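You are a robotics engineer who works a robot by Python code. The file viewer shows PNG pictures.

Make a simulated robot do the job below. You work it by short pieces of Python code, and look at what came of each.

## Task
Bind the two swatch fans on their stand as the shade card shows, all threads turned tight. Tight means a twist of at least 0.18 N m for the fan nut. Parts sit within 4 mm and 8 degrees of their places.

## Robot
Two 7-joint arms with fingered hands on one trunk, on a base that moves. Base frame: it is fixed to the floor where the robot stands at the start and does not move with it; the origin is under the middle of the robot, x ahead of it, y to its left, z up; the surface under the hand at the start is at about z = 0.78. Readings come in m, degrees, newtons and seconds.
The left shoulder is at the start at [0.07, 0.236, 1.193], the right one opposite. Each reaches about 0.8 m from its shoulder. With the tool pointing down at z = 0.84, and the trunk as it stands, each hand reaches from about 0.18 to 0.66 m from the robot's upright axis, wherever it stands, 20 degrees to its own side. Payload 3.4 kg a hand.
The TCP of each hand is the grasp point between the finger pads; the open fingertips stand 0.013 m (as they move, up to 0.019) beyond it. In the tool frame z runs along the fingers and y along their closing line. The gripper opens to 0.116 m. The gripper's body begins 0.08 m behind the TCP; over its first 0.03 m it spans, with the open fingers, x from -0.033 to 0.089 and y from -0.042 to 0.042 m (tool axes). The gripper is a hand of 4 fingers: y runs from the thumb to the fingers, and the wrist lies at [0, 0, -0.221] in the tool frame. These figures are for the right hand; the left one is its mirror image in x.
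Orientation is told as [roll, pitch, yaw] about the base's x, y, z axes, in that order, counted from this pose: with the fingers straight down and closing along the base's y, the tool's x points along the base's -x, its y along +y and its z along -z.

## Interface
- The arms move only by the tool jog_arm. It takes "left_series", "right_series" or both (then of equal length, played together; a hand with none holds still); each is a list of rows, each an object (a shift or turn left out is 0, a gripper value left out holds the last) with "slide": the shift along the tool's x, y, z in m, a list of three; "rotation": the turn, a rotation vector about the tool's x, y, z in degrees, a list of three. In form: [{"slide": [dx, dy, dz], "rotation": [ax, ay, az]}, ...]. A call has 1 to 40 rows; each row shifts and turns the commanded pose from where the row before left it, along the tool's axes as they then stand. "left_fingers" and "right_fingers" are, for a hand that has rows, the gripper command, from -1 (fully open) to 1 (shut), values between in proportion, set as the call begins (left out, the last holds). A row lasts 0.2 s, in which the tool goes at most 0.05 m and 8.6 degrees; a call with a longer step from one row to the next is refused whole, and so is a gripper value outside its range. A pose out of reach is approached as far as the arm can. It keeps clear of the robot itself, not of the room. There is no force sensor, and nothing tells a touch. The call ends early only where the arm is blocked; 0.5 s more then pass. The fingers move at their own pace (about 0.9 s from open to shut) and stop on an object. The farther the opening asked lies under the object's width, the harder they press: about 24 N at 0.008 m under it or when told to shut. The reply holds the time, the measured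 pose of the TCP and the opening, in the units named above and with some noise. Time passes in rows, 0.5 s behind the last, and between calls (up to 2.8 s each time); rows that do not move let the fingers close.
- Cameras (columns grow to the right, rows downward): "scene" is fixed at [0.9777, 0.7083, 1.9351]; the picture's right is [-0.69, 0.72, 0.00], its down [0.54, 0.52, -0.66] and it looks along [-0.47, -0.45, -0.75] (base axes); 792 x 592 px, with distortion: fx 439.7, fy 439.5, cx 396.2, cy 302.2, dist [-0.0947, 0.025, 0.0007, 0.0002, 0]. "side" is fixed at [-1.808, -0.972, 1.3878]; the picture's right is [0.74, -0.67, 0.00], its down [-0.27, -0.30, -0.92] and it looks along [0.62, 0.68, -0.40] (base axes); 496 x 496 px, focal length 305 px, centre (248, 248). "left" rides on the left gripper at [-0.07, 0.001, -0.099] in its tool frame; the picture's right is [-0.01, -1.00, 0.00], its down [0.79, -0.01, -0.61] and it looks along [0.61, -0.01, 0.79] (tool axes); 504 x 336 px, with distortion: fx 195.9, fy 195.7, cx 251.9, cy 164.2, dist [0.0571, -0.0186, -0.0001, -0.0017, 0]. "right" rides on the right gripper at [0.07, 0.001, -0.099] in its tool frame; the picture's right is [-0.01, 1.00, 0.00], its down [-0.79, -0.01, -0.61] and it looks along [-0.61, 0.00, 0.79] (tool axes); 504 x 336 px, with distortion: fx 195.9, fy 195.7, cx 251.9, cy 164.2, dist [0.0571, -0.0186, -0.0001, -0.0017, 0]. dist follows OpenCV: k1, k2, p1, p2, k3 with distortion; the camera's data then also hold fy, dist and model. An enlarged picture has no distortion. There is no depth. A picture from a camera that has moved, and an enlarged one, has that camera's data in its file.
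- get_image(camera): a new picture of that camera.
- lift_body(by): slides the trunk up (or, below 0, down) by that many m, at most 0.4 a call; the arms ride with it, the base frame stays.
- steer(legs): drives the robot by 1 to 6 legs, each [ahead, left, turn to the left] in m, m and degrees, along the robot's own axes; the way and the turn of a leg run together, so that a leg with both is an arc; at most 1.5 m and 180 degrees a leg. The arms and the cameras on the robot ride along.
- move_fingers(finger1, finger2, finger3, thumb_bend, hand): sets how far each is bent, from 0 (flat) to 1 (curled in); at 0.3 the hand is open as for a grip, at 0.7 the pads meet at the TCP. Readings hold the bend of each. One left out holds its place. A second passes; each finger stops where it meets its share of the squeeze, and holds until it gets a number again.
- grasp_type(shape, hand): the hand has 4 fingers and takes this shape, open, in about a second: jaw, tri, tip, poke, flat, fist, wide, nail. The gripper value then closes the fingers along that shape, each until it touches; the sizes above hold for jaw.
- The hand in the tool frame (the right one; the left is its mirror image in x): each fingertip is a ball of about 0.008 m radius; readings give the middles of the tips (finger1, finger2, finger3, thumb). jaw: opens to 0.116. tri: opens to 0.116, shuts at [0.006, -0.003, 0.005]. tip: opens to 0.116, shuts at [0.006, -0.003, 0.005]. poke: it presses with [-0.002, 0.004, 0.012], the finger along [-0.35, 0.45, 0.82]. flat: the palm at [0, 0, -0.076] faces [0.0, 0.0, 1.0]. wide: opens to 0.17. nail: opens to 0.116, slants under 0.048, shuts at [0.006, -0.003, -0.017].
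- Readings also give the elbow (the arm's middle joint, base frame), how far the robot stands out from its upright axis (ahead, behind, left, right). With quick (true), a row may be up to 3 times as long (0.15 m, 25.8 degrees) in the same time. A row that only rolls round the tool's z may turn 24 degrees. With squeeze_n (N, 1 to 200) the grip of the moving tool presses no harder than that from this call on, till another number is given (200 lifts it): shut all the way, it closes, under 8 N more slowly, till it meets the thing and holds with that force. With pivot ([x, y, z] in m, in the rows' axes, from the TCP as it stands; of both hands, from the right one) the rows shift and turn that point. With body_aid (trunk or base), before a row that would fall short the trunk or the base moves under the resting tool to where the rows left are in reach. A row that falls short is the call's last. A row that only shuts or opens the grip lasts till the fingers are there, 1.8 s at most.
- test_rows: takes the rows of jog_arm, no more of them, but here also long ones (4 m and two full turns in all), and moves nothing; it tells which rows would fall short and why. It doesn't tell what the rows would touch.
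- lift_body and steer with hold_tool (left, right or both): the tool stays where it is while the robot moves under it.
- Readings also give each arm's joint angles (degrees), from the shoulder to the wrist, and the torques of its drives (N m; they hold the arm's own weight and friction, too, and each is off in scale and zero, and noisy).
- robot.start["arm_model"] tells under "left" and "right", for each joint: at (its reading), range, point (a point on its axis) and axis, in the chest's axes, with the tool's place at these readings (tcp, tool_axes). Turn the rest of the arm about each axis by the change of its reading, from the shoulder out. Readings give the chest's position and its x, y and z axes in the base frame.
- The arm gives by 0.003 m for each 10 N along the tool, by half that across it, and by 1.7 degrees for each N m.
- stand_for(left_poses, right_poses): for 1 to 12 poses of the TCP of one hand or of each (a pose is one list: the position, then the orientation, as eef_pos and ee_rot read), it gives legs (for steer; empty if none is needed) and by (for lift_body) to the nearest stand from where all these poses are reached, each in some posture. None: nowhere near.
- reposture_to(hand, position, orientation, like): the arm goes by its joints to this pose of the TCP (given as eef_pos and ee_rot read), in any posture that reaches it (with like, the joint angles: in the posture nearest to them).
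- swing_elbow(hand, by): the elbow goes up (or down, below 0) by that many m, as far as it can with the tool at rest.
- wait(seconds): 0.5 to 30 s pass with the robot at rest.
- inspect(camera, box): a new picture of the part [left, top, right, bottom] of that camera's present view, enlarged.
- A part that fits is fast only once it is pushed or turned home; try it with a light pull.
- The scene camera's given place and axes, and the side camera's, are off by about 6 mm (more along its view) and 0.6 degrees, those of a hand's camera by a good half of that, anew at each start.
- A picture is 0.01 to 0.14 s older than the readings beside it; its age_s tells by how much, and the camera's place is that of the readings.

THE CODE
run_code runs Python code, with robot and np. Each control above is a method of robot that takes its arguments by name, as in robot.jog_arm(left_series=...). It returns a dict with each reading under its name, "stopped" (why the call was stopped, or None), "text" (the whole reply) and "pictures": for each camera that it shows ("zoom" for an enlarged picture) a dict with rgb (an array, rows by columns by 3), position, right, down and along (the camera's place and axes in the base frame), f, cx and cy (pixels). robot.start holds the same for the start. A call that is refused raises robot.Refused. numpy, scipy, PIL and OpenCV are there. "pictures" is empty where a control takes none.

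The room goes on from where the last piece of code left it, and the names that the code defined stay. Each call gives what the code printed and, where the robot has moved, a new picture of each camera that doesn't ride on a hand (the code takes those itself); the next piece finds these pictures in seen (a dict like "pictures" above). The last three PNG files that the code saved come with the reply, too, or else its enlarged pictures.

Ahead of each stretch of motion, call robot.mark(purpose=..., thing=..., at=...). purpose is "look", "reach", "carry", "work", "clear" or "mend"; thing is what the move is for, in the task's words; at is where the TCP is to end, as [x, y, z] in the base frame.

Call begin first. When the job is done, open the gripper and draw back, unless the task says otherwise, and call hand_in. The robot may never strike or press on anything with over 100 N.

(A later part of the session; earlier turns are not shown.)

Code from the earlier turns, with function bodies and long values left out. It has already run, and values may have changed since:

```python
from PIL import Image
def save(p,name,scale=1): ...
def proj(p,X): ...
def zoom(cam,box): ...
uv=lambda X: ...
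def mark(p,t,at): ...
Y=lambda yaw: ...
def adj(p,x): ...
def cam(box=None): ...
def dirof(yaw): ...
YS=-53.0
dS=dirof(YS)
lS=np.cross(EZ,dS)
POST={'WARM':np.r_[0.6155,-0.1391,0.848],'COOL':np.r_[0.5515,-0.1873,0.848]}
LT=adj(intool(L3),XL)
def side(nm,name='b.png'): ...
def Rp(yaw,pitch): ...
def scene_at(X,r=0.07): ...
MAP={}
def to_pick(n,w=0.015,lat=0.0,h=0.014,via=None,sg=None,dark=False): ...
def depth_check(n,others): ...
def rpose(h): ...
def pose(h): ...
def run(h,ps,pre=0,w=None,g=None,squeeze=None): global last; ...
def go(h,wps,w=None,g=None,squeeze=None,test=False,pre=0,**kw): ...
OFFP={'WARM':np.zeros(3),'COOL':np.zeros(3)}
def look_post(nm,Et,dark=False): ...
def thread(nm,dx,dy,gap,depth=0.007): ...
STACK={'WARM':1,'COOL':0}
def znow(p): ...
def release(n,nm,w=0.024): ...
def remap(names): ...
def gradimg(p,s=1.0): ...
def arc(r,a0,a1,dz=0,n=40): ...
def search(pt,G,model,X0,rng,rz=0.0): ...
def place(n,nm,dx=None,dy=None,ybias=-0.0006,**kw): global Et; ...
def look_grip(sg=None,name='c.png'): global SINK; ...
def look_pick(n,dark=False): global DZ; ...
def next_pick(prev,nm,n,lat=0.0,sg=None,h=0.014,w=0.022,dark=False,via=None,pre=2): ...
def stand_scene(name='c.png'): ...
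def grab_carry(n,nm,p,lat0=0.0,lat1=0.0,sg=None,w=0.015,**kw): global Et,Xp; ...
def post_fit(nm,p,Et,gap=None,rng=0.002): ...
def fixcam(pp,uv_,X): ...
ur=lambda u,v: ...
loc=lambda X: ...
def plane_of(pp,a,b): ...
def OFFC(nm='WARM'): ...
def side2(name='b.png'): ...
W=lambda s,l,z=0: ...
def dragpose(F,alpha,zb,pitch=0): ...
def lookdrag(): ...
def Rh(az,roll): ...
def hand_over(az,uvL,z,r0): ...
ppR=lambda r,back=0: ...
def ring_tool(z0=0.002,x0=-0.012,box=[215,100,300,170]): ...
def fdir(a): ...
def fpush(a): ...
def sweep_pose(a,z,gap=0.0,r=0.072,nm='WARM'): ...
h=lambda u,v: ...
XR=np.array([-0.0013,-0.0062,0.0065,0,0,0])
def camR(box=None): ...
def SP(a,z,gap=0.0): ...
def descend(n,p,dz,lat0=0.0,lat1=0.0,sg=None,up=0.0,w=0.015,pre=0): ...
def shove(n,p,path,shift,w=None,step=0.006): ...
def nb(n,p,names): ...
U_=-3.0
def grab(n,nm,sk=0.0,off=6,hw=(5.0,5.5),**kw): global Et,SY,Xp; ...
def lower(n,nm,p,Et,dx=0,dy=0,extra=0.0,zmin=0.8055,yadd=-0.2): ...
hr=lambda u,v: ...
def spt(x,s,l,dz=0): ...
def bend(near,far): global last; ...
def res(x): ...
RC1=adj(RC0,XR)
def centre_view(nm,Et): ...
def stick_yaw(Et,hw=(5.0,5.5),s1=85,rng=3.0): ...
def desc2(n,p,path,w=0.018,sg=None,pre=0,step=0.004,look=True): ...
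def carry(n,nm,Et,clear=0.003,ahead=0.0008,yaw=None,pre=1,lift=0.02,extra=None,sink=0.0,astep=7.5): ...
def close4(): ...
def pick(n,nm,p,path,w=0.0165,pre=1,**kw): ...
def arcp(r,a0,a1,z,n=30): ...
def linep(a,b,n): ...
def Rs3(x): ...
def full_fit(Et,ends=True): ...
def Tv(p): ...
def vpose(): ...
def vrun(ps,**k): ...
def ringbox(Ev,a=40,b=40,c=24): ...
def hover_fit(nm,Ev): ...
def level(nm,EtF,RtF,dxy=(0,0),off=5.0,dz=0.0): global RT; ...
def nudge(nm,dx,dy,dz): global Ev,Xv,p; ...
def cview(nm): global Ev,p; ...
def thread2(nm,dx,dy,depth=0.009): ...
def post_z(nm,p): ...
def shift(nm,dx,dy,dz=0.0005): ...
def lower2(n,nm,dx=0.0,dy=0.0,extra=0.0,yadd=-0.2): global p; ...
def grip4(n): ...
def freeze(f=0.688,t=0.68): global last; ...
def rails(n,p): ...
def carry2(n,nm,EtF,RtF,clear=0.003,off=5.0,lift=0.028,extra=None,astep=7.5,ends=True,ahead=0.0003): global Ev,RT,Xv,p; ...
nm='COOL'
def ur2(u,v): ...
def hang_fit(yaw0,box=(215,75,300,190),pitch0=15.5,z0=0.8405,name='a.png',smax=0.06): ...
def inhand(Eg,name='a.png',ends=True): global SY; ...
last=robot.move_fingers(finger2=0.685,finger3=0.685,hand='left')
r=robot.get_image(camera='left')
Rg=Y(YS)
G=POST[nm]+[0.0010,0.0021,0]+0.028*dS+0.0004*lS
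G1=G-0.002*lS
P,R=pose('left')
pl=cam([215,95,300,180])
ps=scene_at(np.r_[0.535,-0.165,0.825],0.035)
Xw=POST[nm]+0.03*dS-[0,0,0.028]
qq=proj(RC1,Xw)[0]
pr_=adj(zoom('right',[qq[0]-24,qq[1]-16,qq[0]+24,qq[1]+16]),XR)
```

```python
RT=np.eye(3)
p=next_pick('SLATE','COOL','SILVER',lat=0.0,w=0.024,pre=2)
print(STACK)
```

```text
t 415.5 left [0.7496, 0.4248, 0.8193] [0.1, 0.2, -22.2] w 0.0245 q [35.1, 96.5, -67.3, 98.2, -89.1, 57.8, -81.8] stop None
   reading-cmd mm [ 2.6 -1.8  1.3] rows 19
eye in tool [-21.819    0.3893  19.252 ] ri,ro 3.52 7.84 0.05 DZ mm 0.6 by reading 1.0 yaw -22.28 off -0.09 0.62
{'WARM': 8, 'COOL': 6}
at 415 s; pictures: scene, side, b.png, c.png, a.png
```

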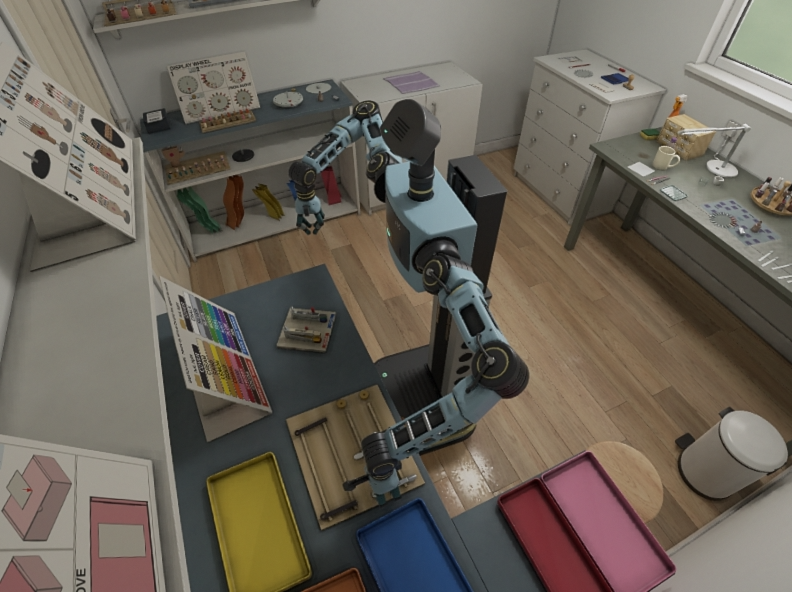

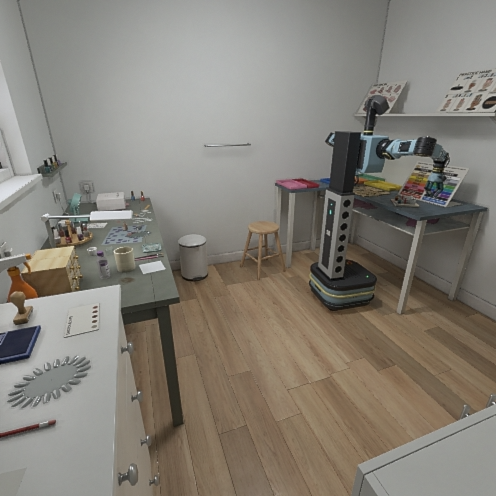

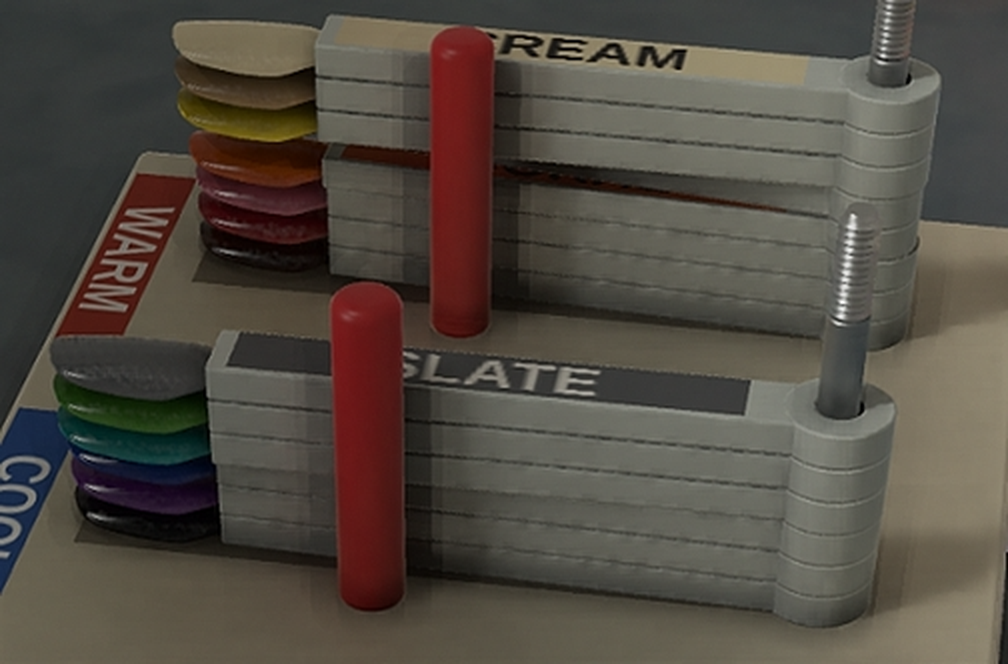

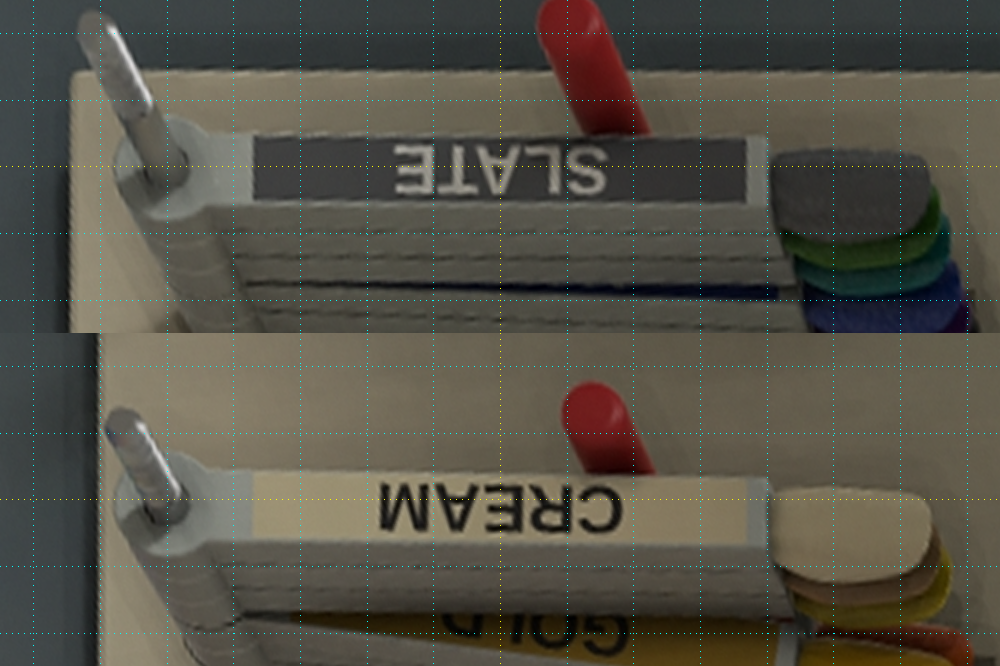

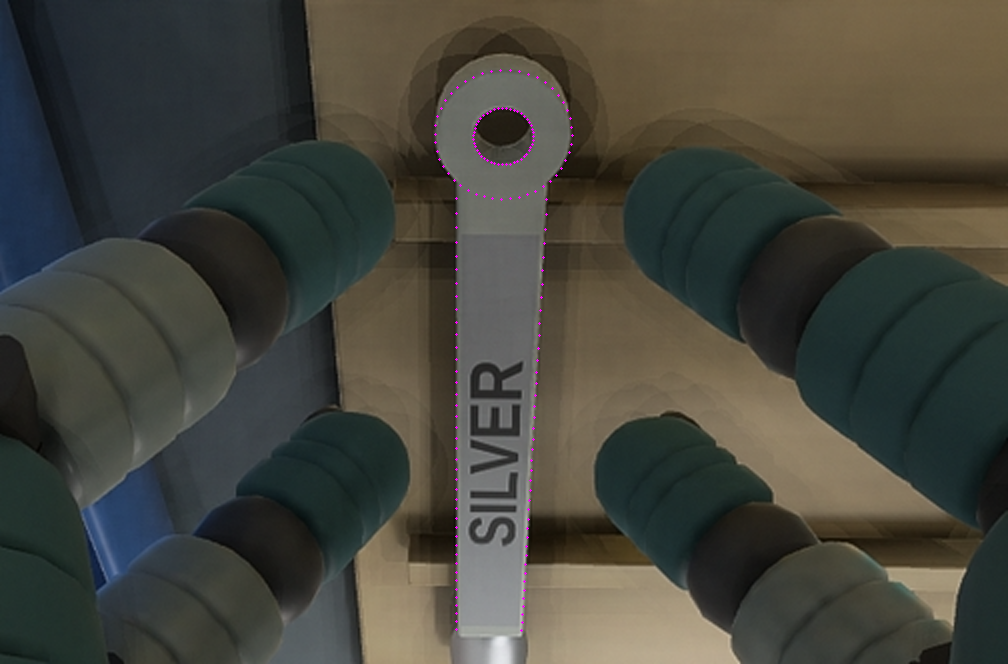

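```python
rails('SILVER',p)
pf=cam();save(pf,'a.png',2)
E,yaw=MAP['SILVER'];ps=scene_at(E+0.03*dirof(yaw)+0.04*Y(yaw)[:,1],0.1);save(ps,'b.png',1.3)
print(E,uv(E))
```

```text
[0.7695 0.4179 0.799 ] [0.5569 0.6757 0.799 ]
at 415 s; pictures: c.png, a.png, b.png
```

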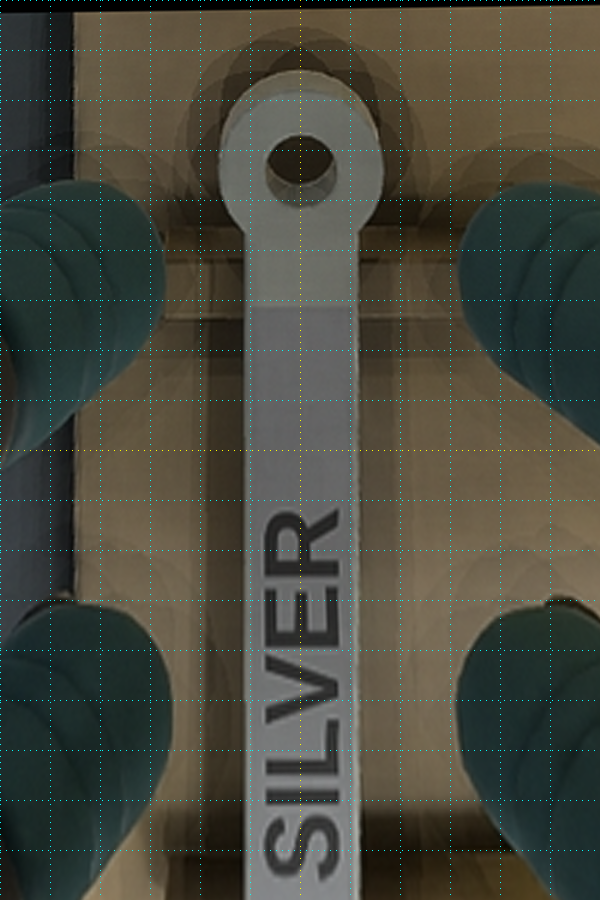

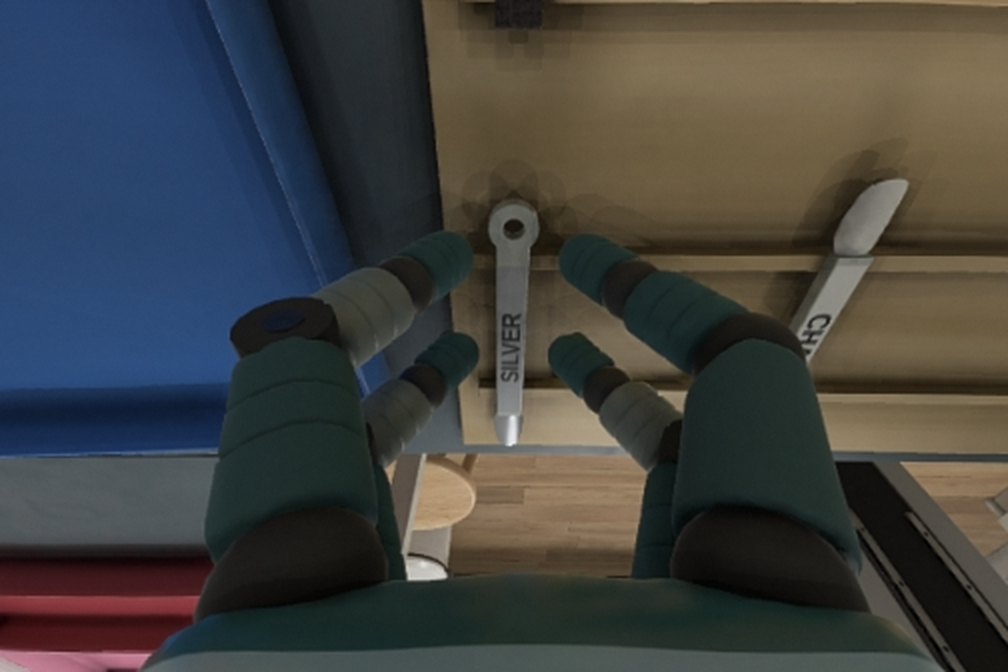

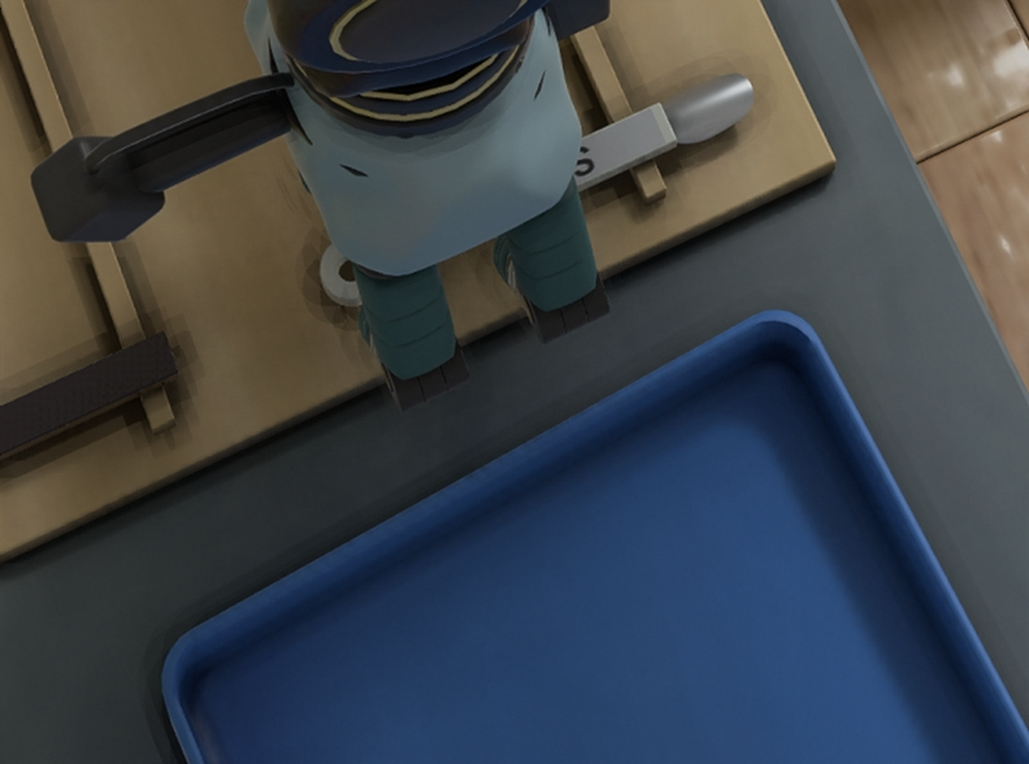

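```python
n='SILVER'
r=desc2(n,p,[(0.0,0,7),(0.0,0,U_)],w=0.021)
```

```text
t 416.7 left [0.7479, 0.4253, 0.8025] [0.1, 0.1, -22.2] w 0.0193 q [34.0, 94.7, -68.2, 96.7, -89.9, 55.7, -81.8] stop None
   reading-cmd mm [ 1.2 -2.1  2.5] rows 5
grip: eye in tool [-21.802    0.4263   5.    ] 3.59 8.04 0.03 too high by mm -2.1 -2.7 [[-0.0189, 0.0189, 0.0043], [0.019, 0.0176, 0.005], [0.0195, -0.0179, 0.005], [-0.0198, -0.0182, 0.0049]]
[3.61, 9.64, 3.8, -0.39, 0.05, 0.17, -0.01]
at 417 s; pictures: scene, side, c.png
```

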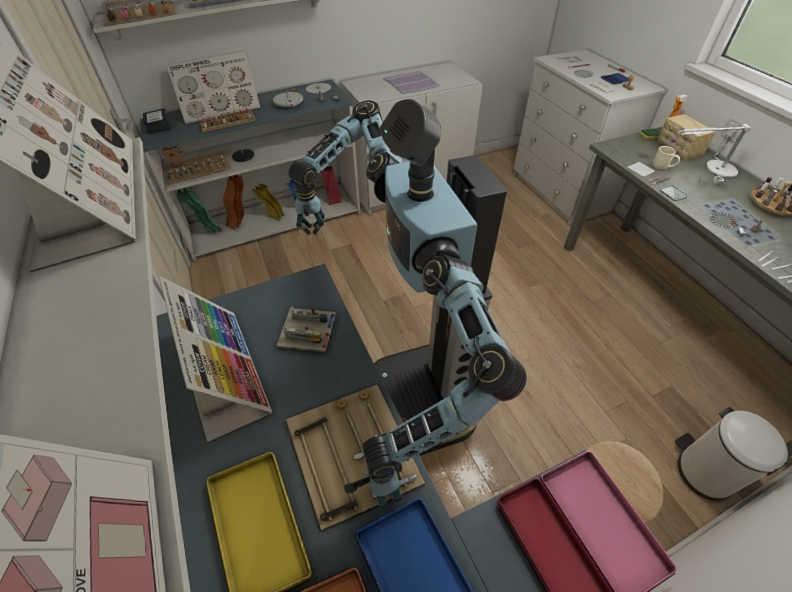

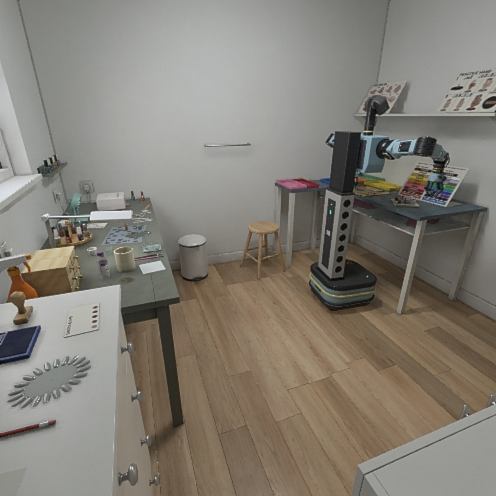

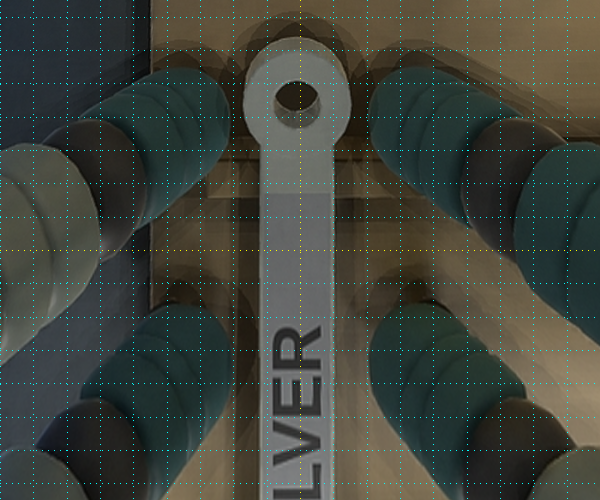

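```python
grip4(n);freeze()
Et=np.array([-0.0238,0.0,0.0025]);SY=0.0
EtF,RtF,xF=full_fit(Et)
```

```text
t 418.7 left [0.7471, 0.4266, 0.808] [0.2, 0.2, -22.2] w 0.0084 q [34.2, 95.5, -67.9, 97.4, -89.7, 56.3, -81.6] stop None
   reading-cmd mm [ 0.4 -0.8  2. ] rows 6
[0.66, 0.67, 0.68, 0.67] [[-0.0192, 0.0133, 0.0049], [0.0195, 0.0126, 0.005], [0.0188, -0.0113, 0.0036], [-0.0201, -0.0111, 0.0036]]
[0.65, 0.66, 0.67, 0.69] [[-0.0197, 0.0153, 0.0051], [0.0193, 0.0128, 0.0048], [0.0186, -0.0123, 0.0052], [-0.0184, -0.0113, 0.0049]] 0.0109
-0.947 [-24.47   2.46   2.09  -2.35  -1.25   2.01]
-0.831 [-24.62   2.54   1.98  -2.15   0.09   3.36]
-0.523 [-23.58   0.38   4.38  -0.64   1.21   1.4 ]
-0.523 [-23.55   0.38   4.44  -0.64   1.23   1.47]
at 420 s; pictures: scene, side, a.png, c.png
```

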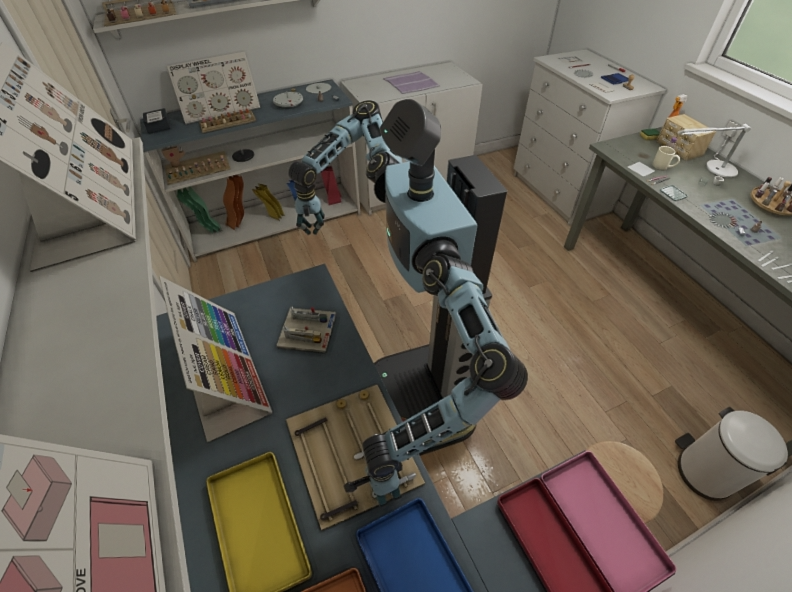

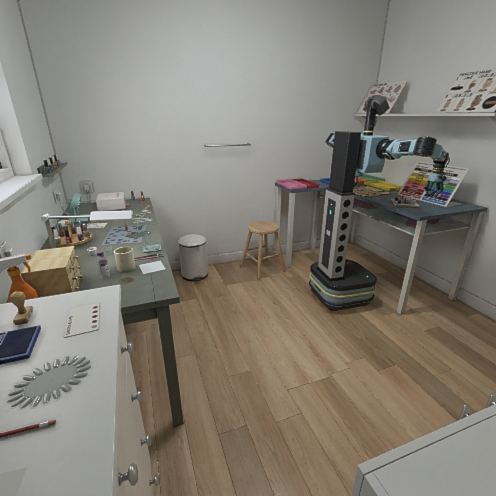

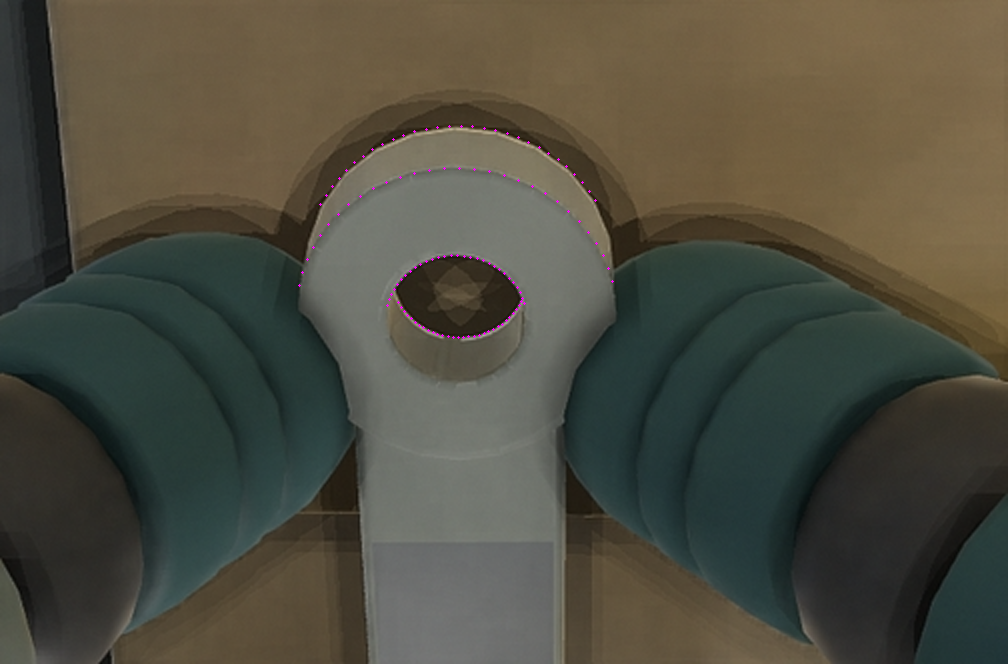

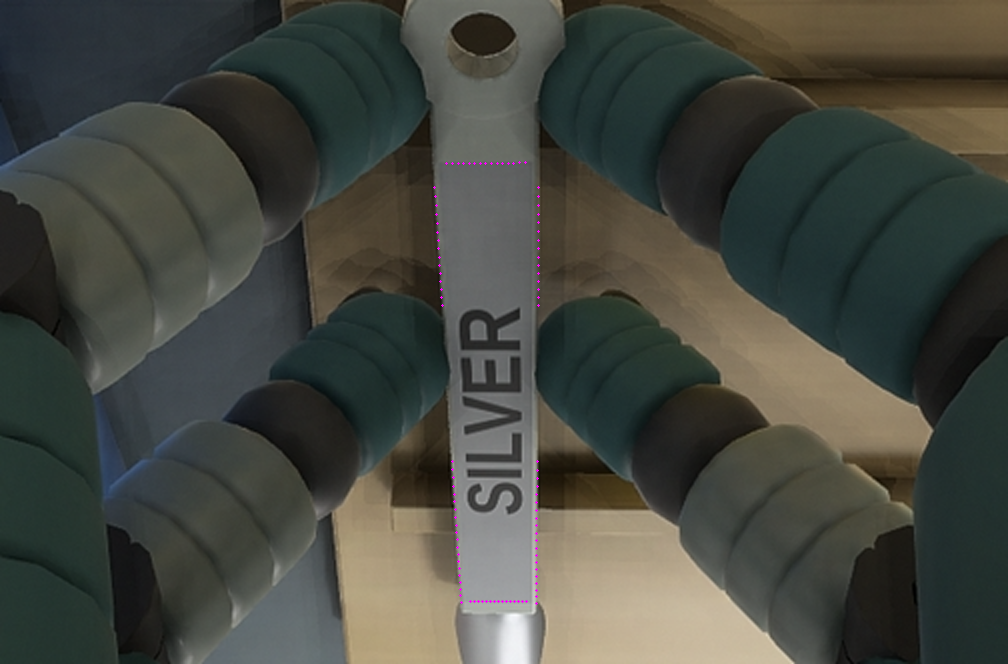

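```python
nm='COOL';SY=-xF[3];OFFP[nm][:2]=[0.0011,0.0023]
EtF,RtF=carry2(n,nm,EtF,RtF,off=2.5,clear=0.0035)
```

```text
t 425.0 left [0.5357, -0.1664, 0.8591] [1.9, 1.3, -58.0] w 0.0107 q [62.0, -5.3, -77.7, 72.7, -121.6, 96.8, -46.8] stop None
   reading-cmd mm [-1.8 -0.2  0. ] rows 21
-0.862 [-25.11   2.41   3.11  -2.32   0.11   1.88]
-0.862 [-25.1    2.41   3.12  -2.31   0.11   1.88]
-0.862 [-25.11   2.41   3.1   -2.31   0.1    1.9 ]
-0.862 [-25.11   2.41   3.1   -2.32   0.1    1.86]
ring [-25.2229   1.5018   2.9857] delta [0.91 0.29] gap 2.1 0.51 0.51 stick rpy [  0.0739   1.4049 -55.6822] [[-0.0197, 0.0153, 0.0051], [0.0193, 0.0128, 0.0048], [0.0186, -0.0123, 0.0052], [-0.0187, -0.01, 0.0048]]
cmd offset [1.6184 1.5099 7.466 ] OFFP [1.1 2.3 0. ]
at 425 s; pictures: scene, side, c.png, a.png, b.png
```

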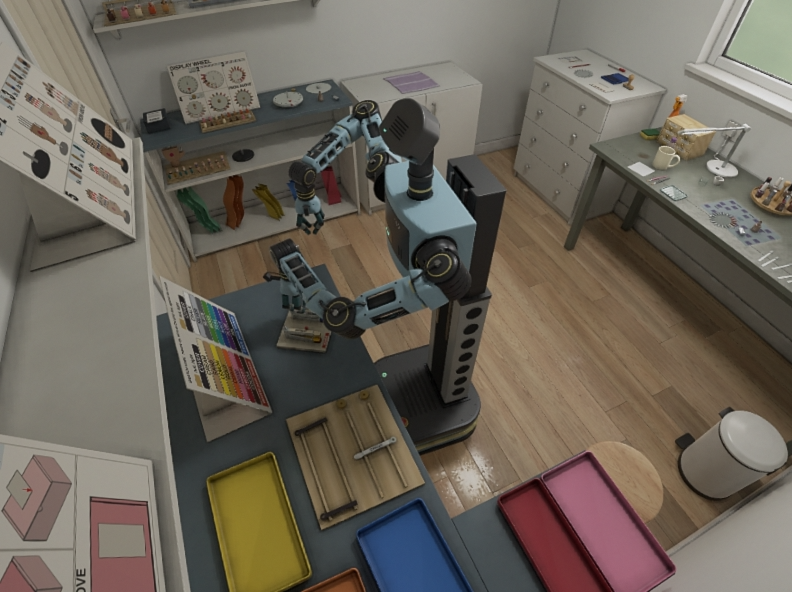

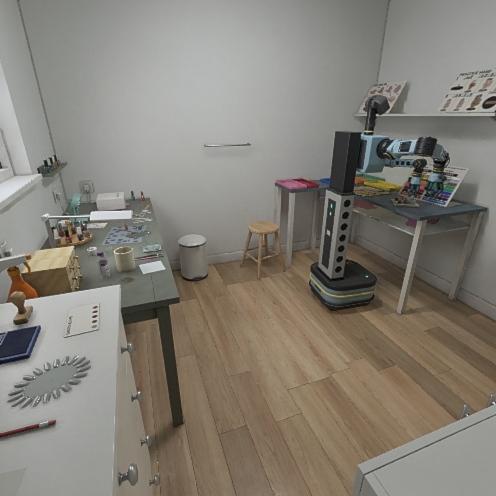

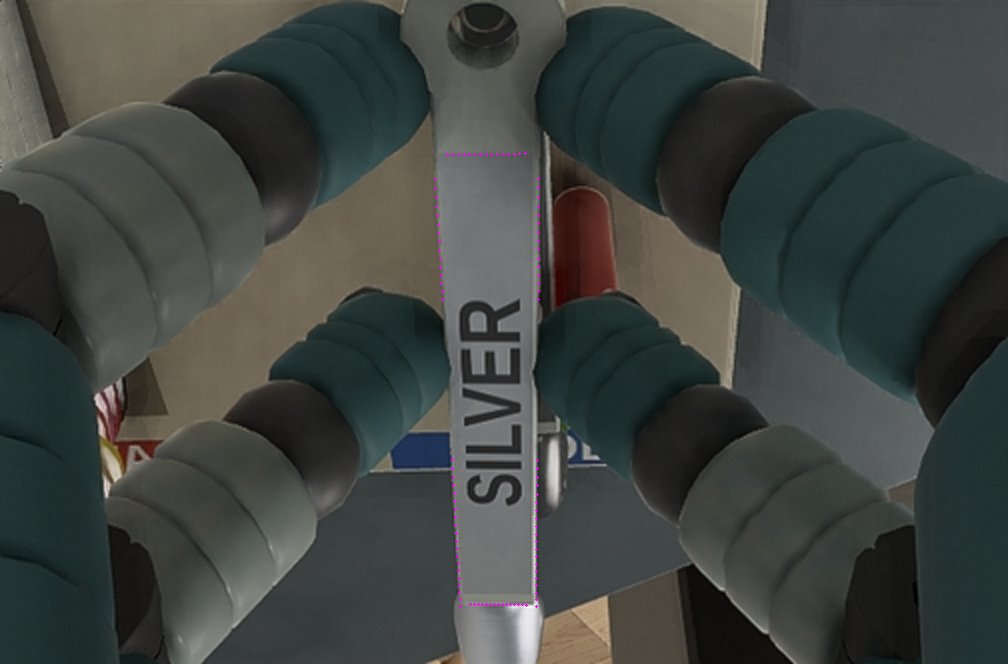

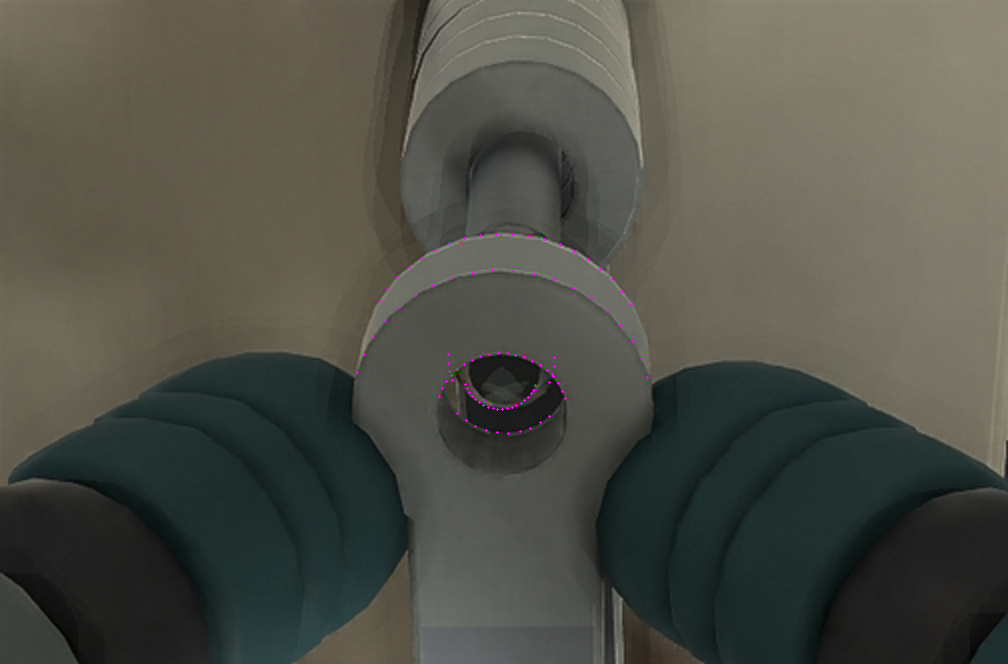

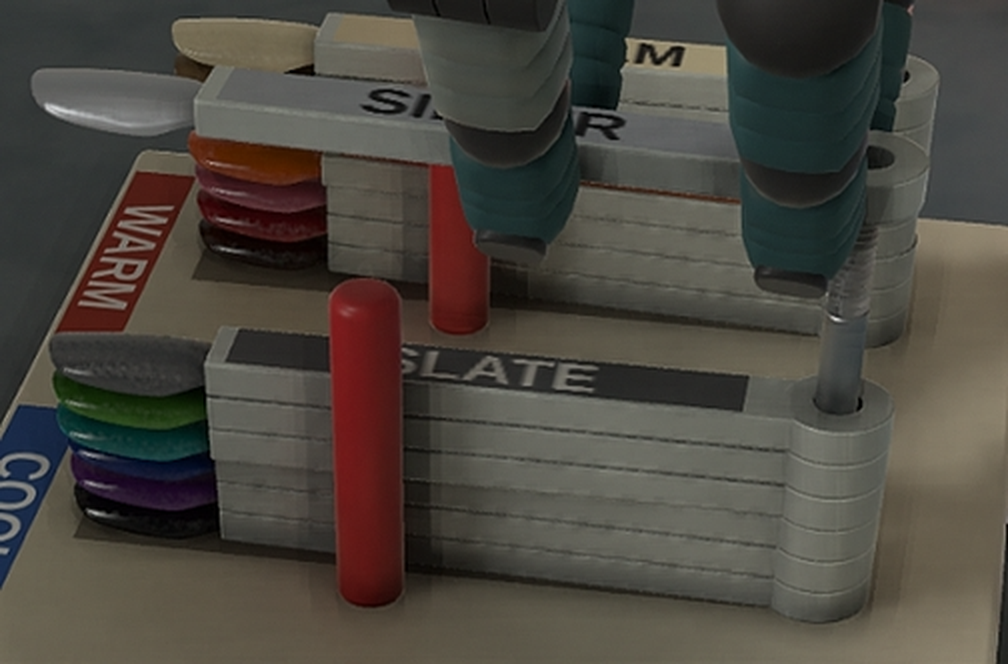

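```python
d=thread2(nm,0.0007,-0.0001,depth=0.007)
```

```text
t 426.6 left [0.5347, -0.1656, 0.8511] [1.9, 1.3, -58.0] w 0.0094 q [61.3, -5.2, -78.5, 72.3, -122.0, 95.7, -46.8] stop None
   reading-cmd mm [-2.3  0.1  1.1] rows 5
ring moved [-0.56  0.45] post-ring [ 0.18 -0.01 -2.  ] 0.3 0.44 [[-0.0182, 0.0133, 0.0058], [0.0186, 0.0119, 0.0049], [0.019, -0.0118, 0.0046], [-0.0195, -0.0108, 0.0052]]
at 429 s; pictures: scene, side, a.png, b.png
```

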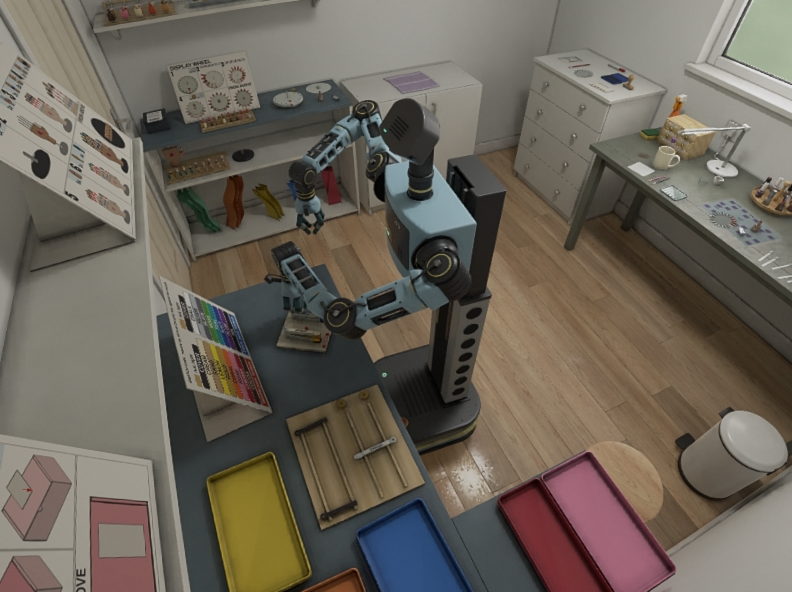

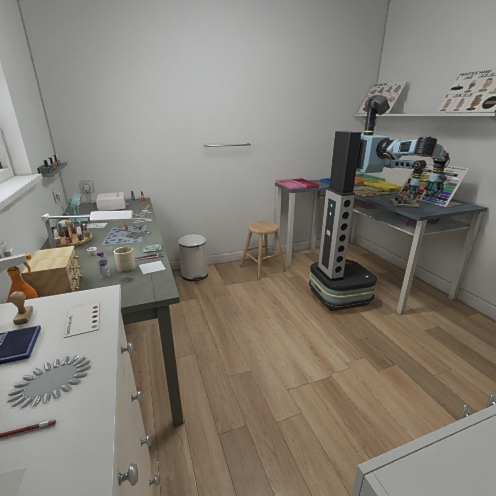

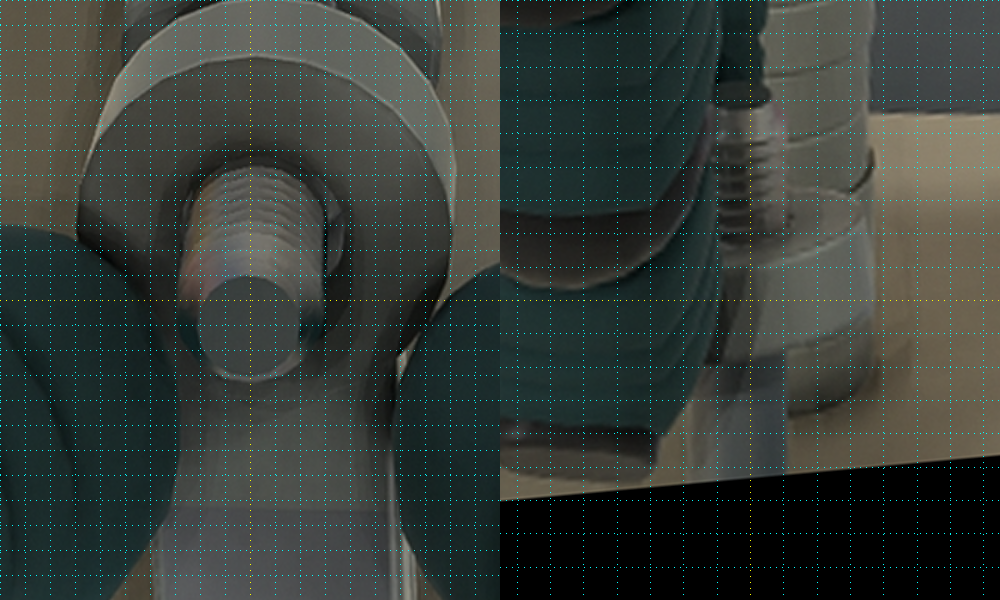

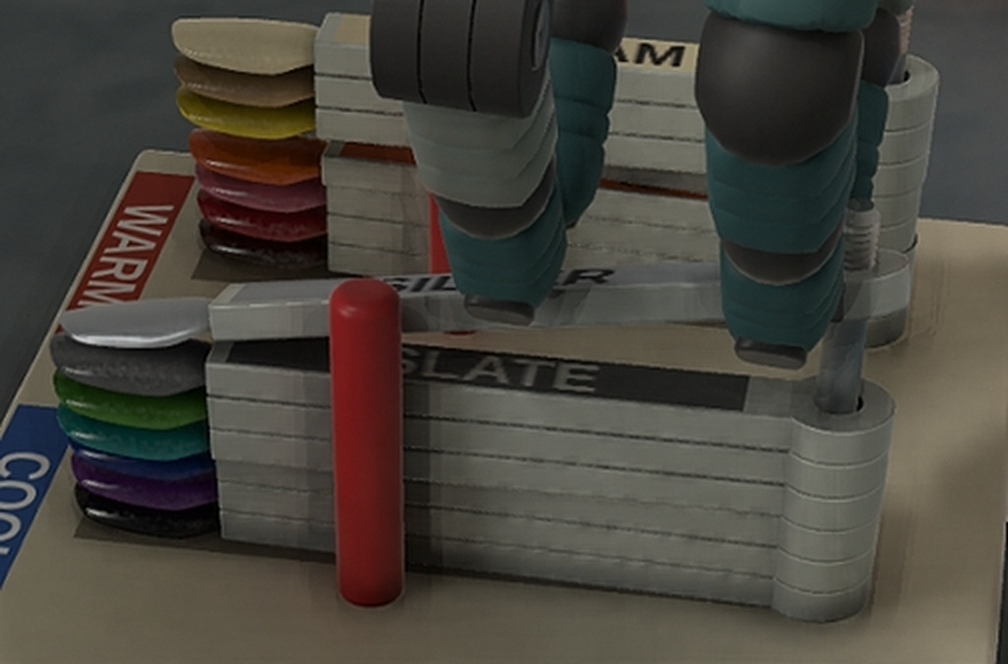

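```python
RT=np.eye(3)
Eh,Rh_=hang_fit(-55.5,box=(215,75,300,190),z0=0.8415,pitch0=8,name='c.png')
q=proj(LT,Eh)[0];pl=cam([q[0]-21,q[1]-16,q[0]+21,q[1]+12]);save(pl,'a.png',2)
print(last['left_fingertips'],pose('left')[0],rpose('left')[0])
```

```text
-0.988 [-27.24   2.6    4.18  -0.03   1.09   1.72] world [ 0.1  0.4 -1.6] [ -1.7172  -6.913  -55.5053]
-0.987 [-27.06   2.71   4.7   -0.2    1.29   2.59] world [ 0.1  0.7 -2.1] [ -2.6096  -6.7034 -55.3554]
-0.987 [-27.25   2.56   4.16   0.     1.19   0.66] world [ 0.   0.4 -1.6] [ -0.6551  -6.8142 -55.5138]
-0.986 [-27.     2.68   4.86  -0.15   1.42   2.07] world [ 0.   0.7 -2.3] [ -2.0763  -6.5739 -55.4001]
-0.985 [-26.86   2.67   5.25  -0.17   1.65   1.89] world [-0.1  0.8 -2.7] [ -1.9074  -6.3478 -55.3802]
[[-0.0182, 0.0133, 0.0058], [0.0186, 0.0119, 0.0049], [0.019, -0.0118, 0.0046], [-0.0195, -0.0108, 0.0052]] [ 0.537  -0.1657  0.85  ] [ 0.5347 -0.1656  0.8511]
at 429 s; pictures: c.png, a.png
```

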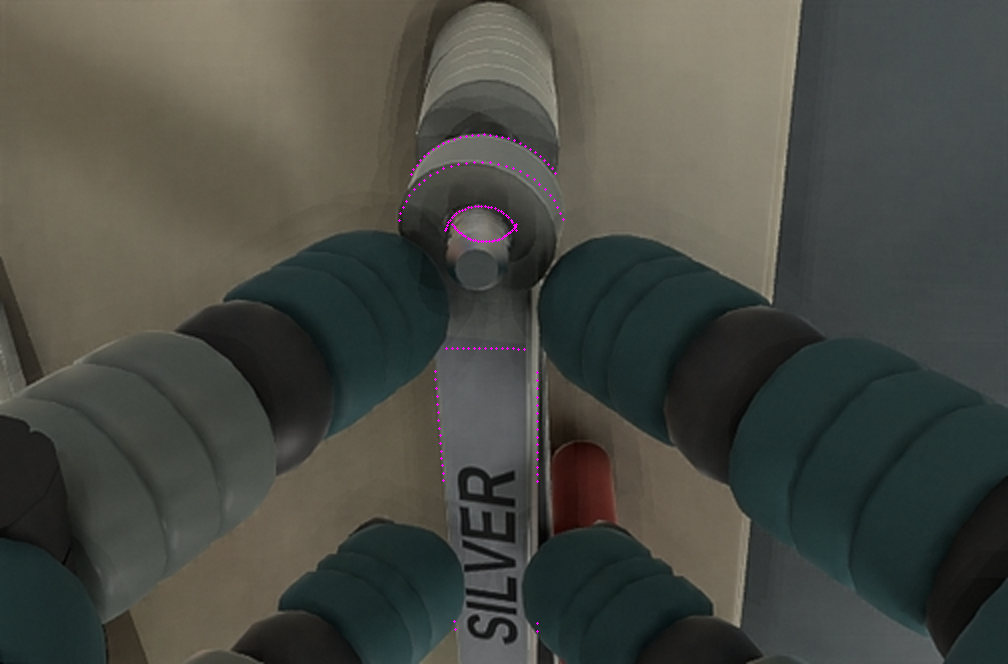

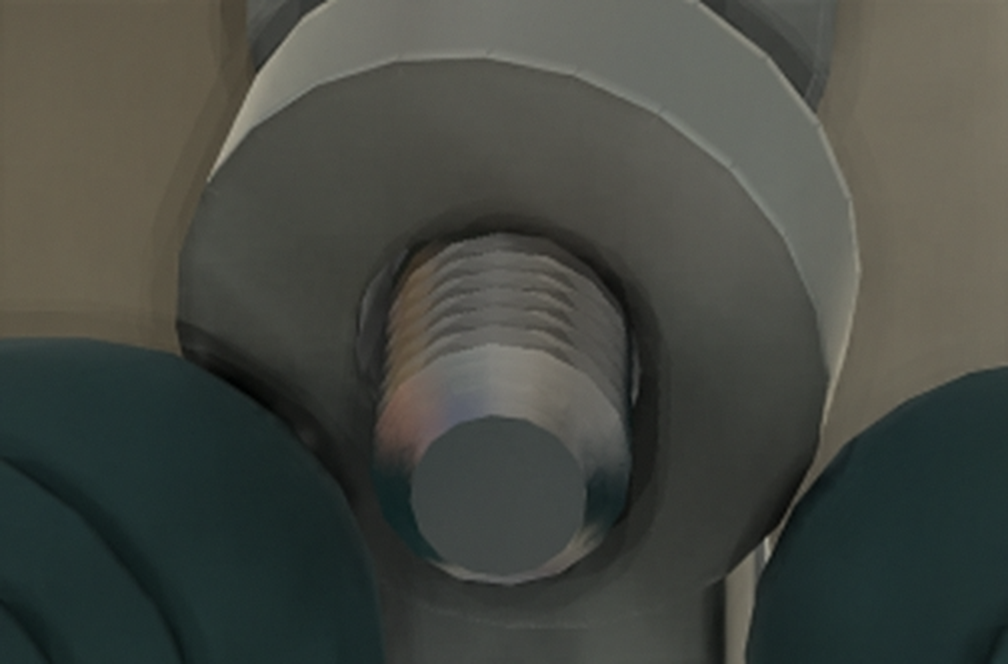

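```python
P,R=pose('left');mark('mend','SILVER swatch stick',P-[0,0,0.004])
Rg=Y(-55.3);Ew=P+R@np.array([-0.0265,0.0024,0]);G=Ew-Rg@np.array([-0.0205,0,0]);G[2]=0.8465
go('left',[(G,Rg)],w=0.023,pre=2,step=0.004,acc=0.004)
Eh,Rh_=hang_fit(-55.5,box=(215,75,300,190),z0=0.8415,pitch0=8,name='c.png')
q=proj(LT,Eh)[0];pl=cam([q[0]-24,q[1]-17,q[0]+24,q[1]+15]);save(pl,'a.png',2);side(nm)
print(last['left_fingertips'])
```

```text
t 430.3 left [0.539, -0.1705, 0.8471] [0.1, 0.3, -55.8] w 0.0228 q [60.6, -4.4, -77.7, 72.1, -122.3, 93.6, -45.7] stop None
   reading-cmd mm [-2.5 -0.5  0.6] rows 5
-0.943 [-20.24   1.04   3.73   0.66  -1.42   4.62] world [-0.1  1.  -4.8] [ -4.5297  -9.4717 -56.0537]
-0.942 [-20.36   1.05   3.46   0.69  -1.62   5.1 ] world [-0.   0.9 -4.5] [ -5.0062  -9.6758 -56.0518]
-0.942 [-20.39   1.04   3.41   0.68  -1.66   4.14] world [-0.   0.8 -4.4] [ -4.0433  -9.7084 -56.063 ]
-0.942 [-20.4    1.06   3.38   0.69  -1.81   4.73] world [-0.   0.8 -4.4] [ -4.6331  -9.858  -56.0495]
-0.94 [-20.03   1.12   4.22   0.54  -1.3    6.26] world [-0.2  1.2 -5.2] [ -6.1954  -9.3455 -55.8959]
[[-0.0185, 0.0197, 0.0049], [0.0188, 0.019, 0.0053], [0.0189, -0.0201, 0.0057], [-0.0193, -0.0191, 0.004]]
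at 430 s; pictures: scene, side, c.png, a.png, b.png
```

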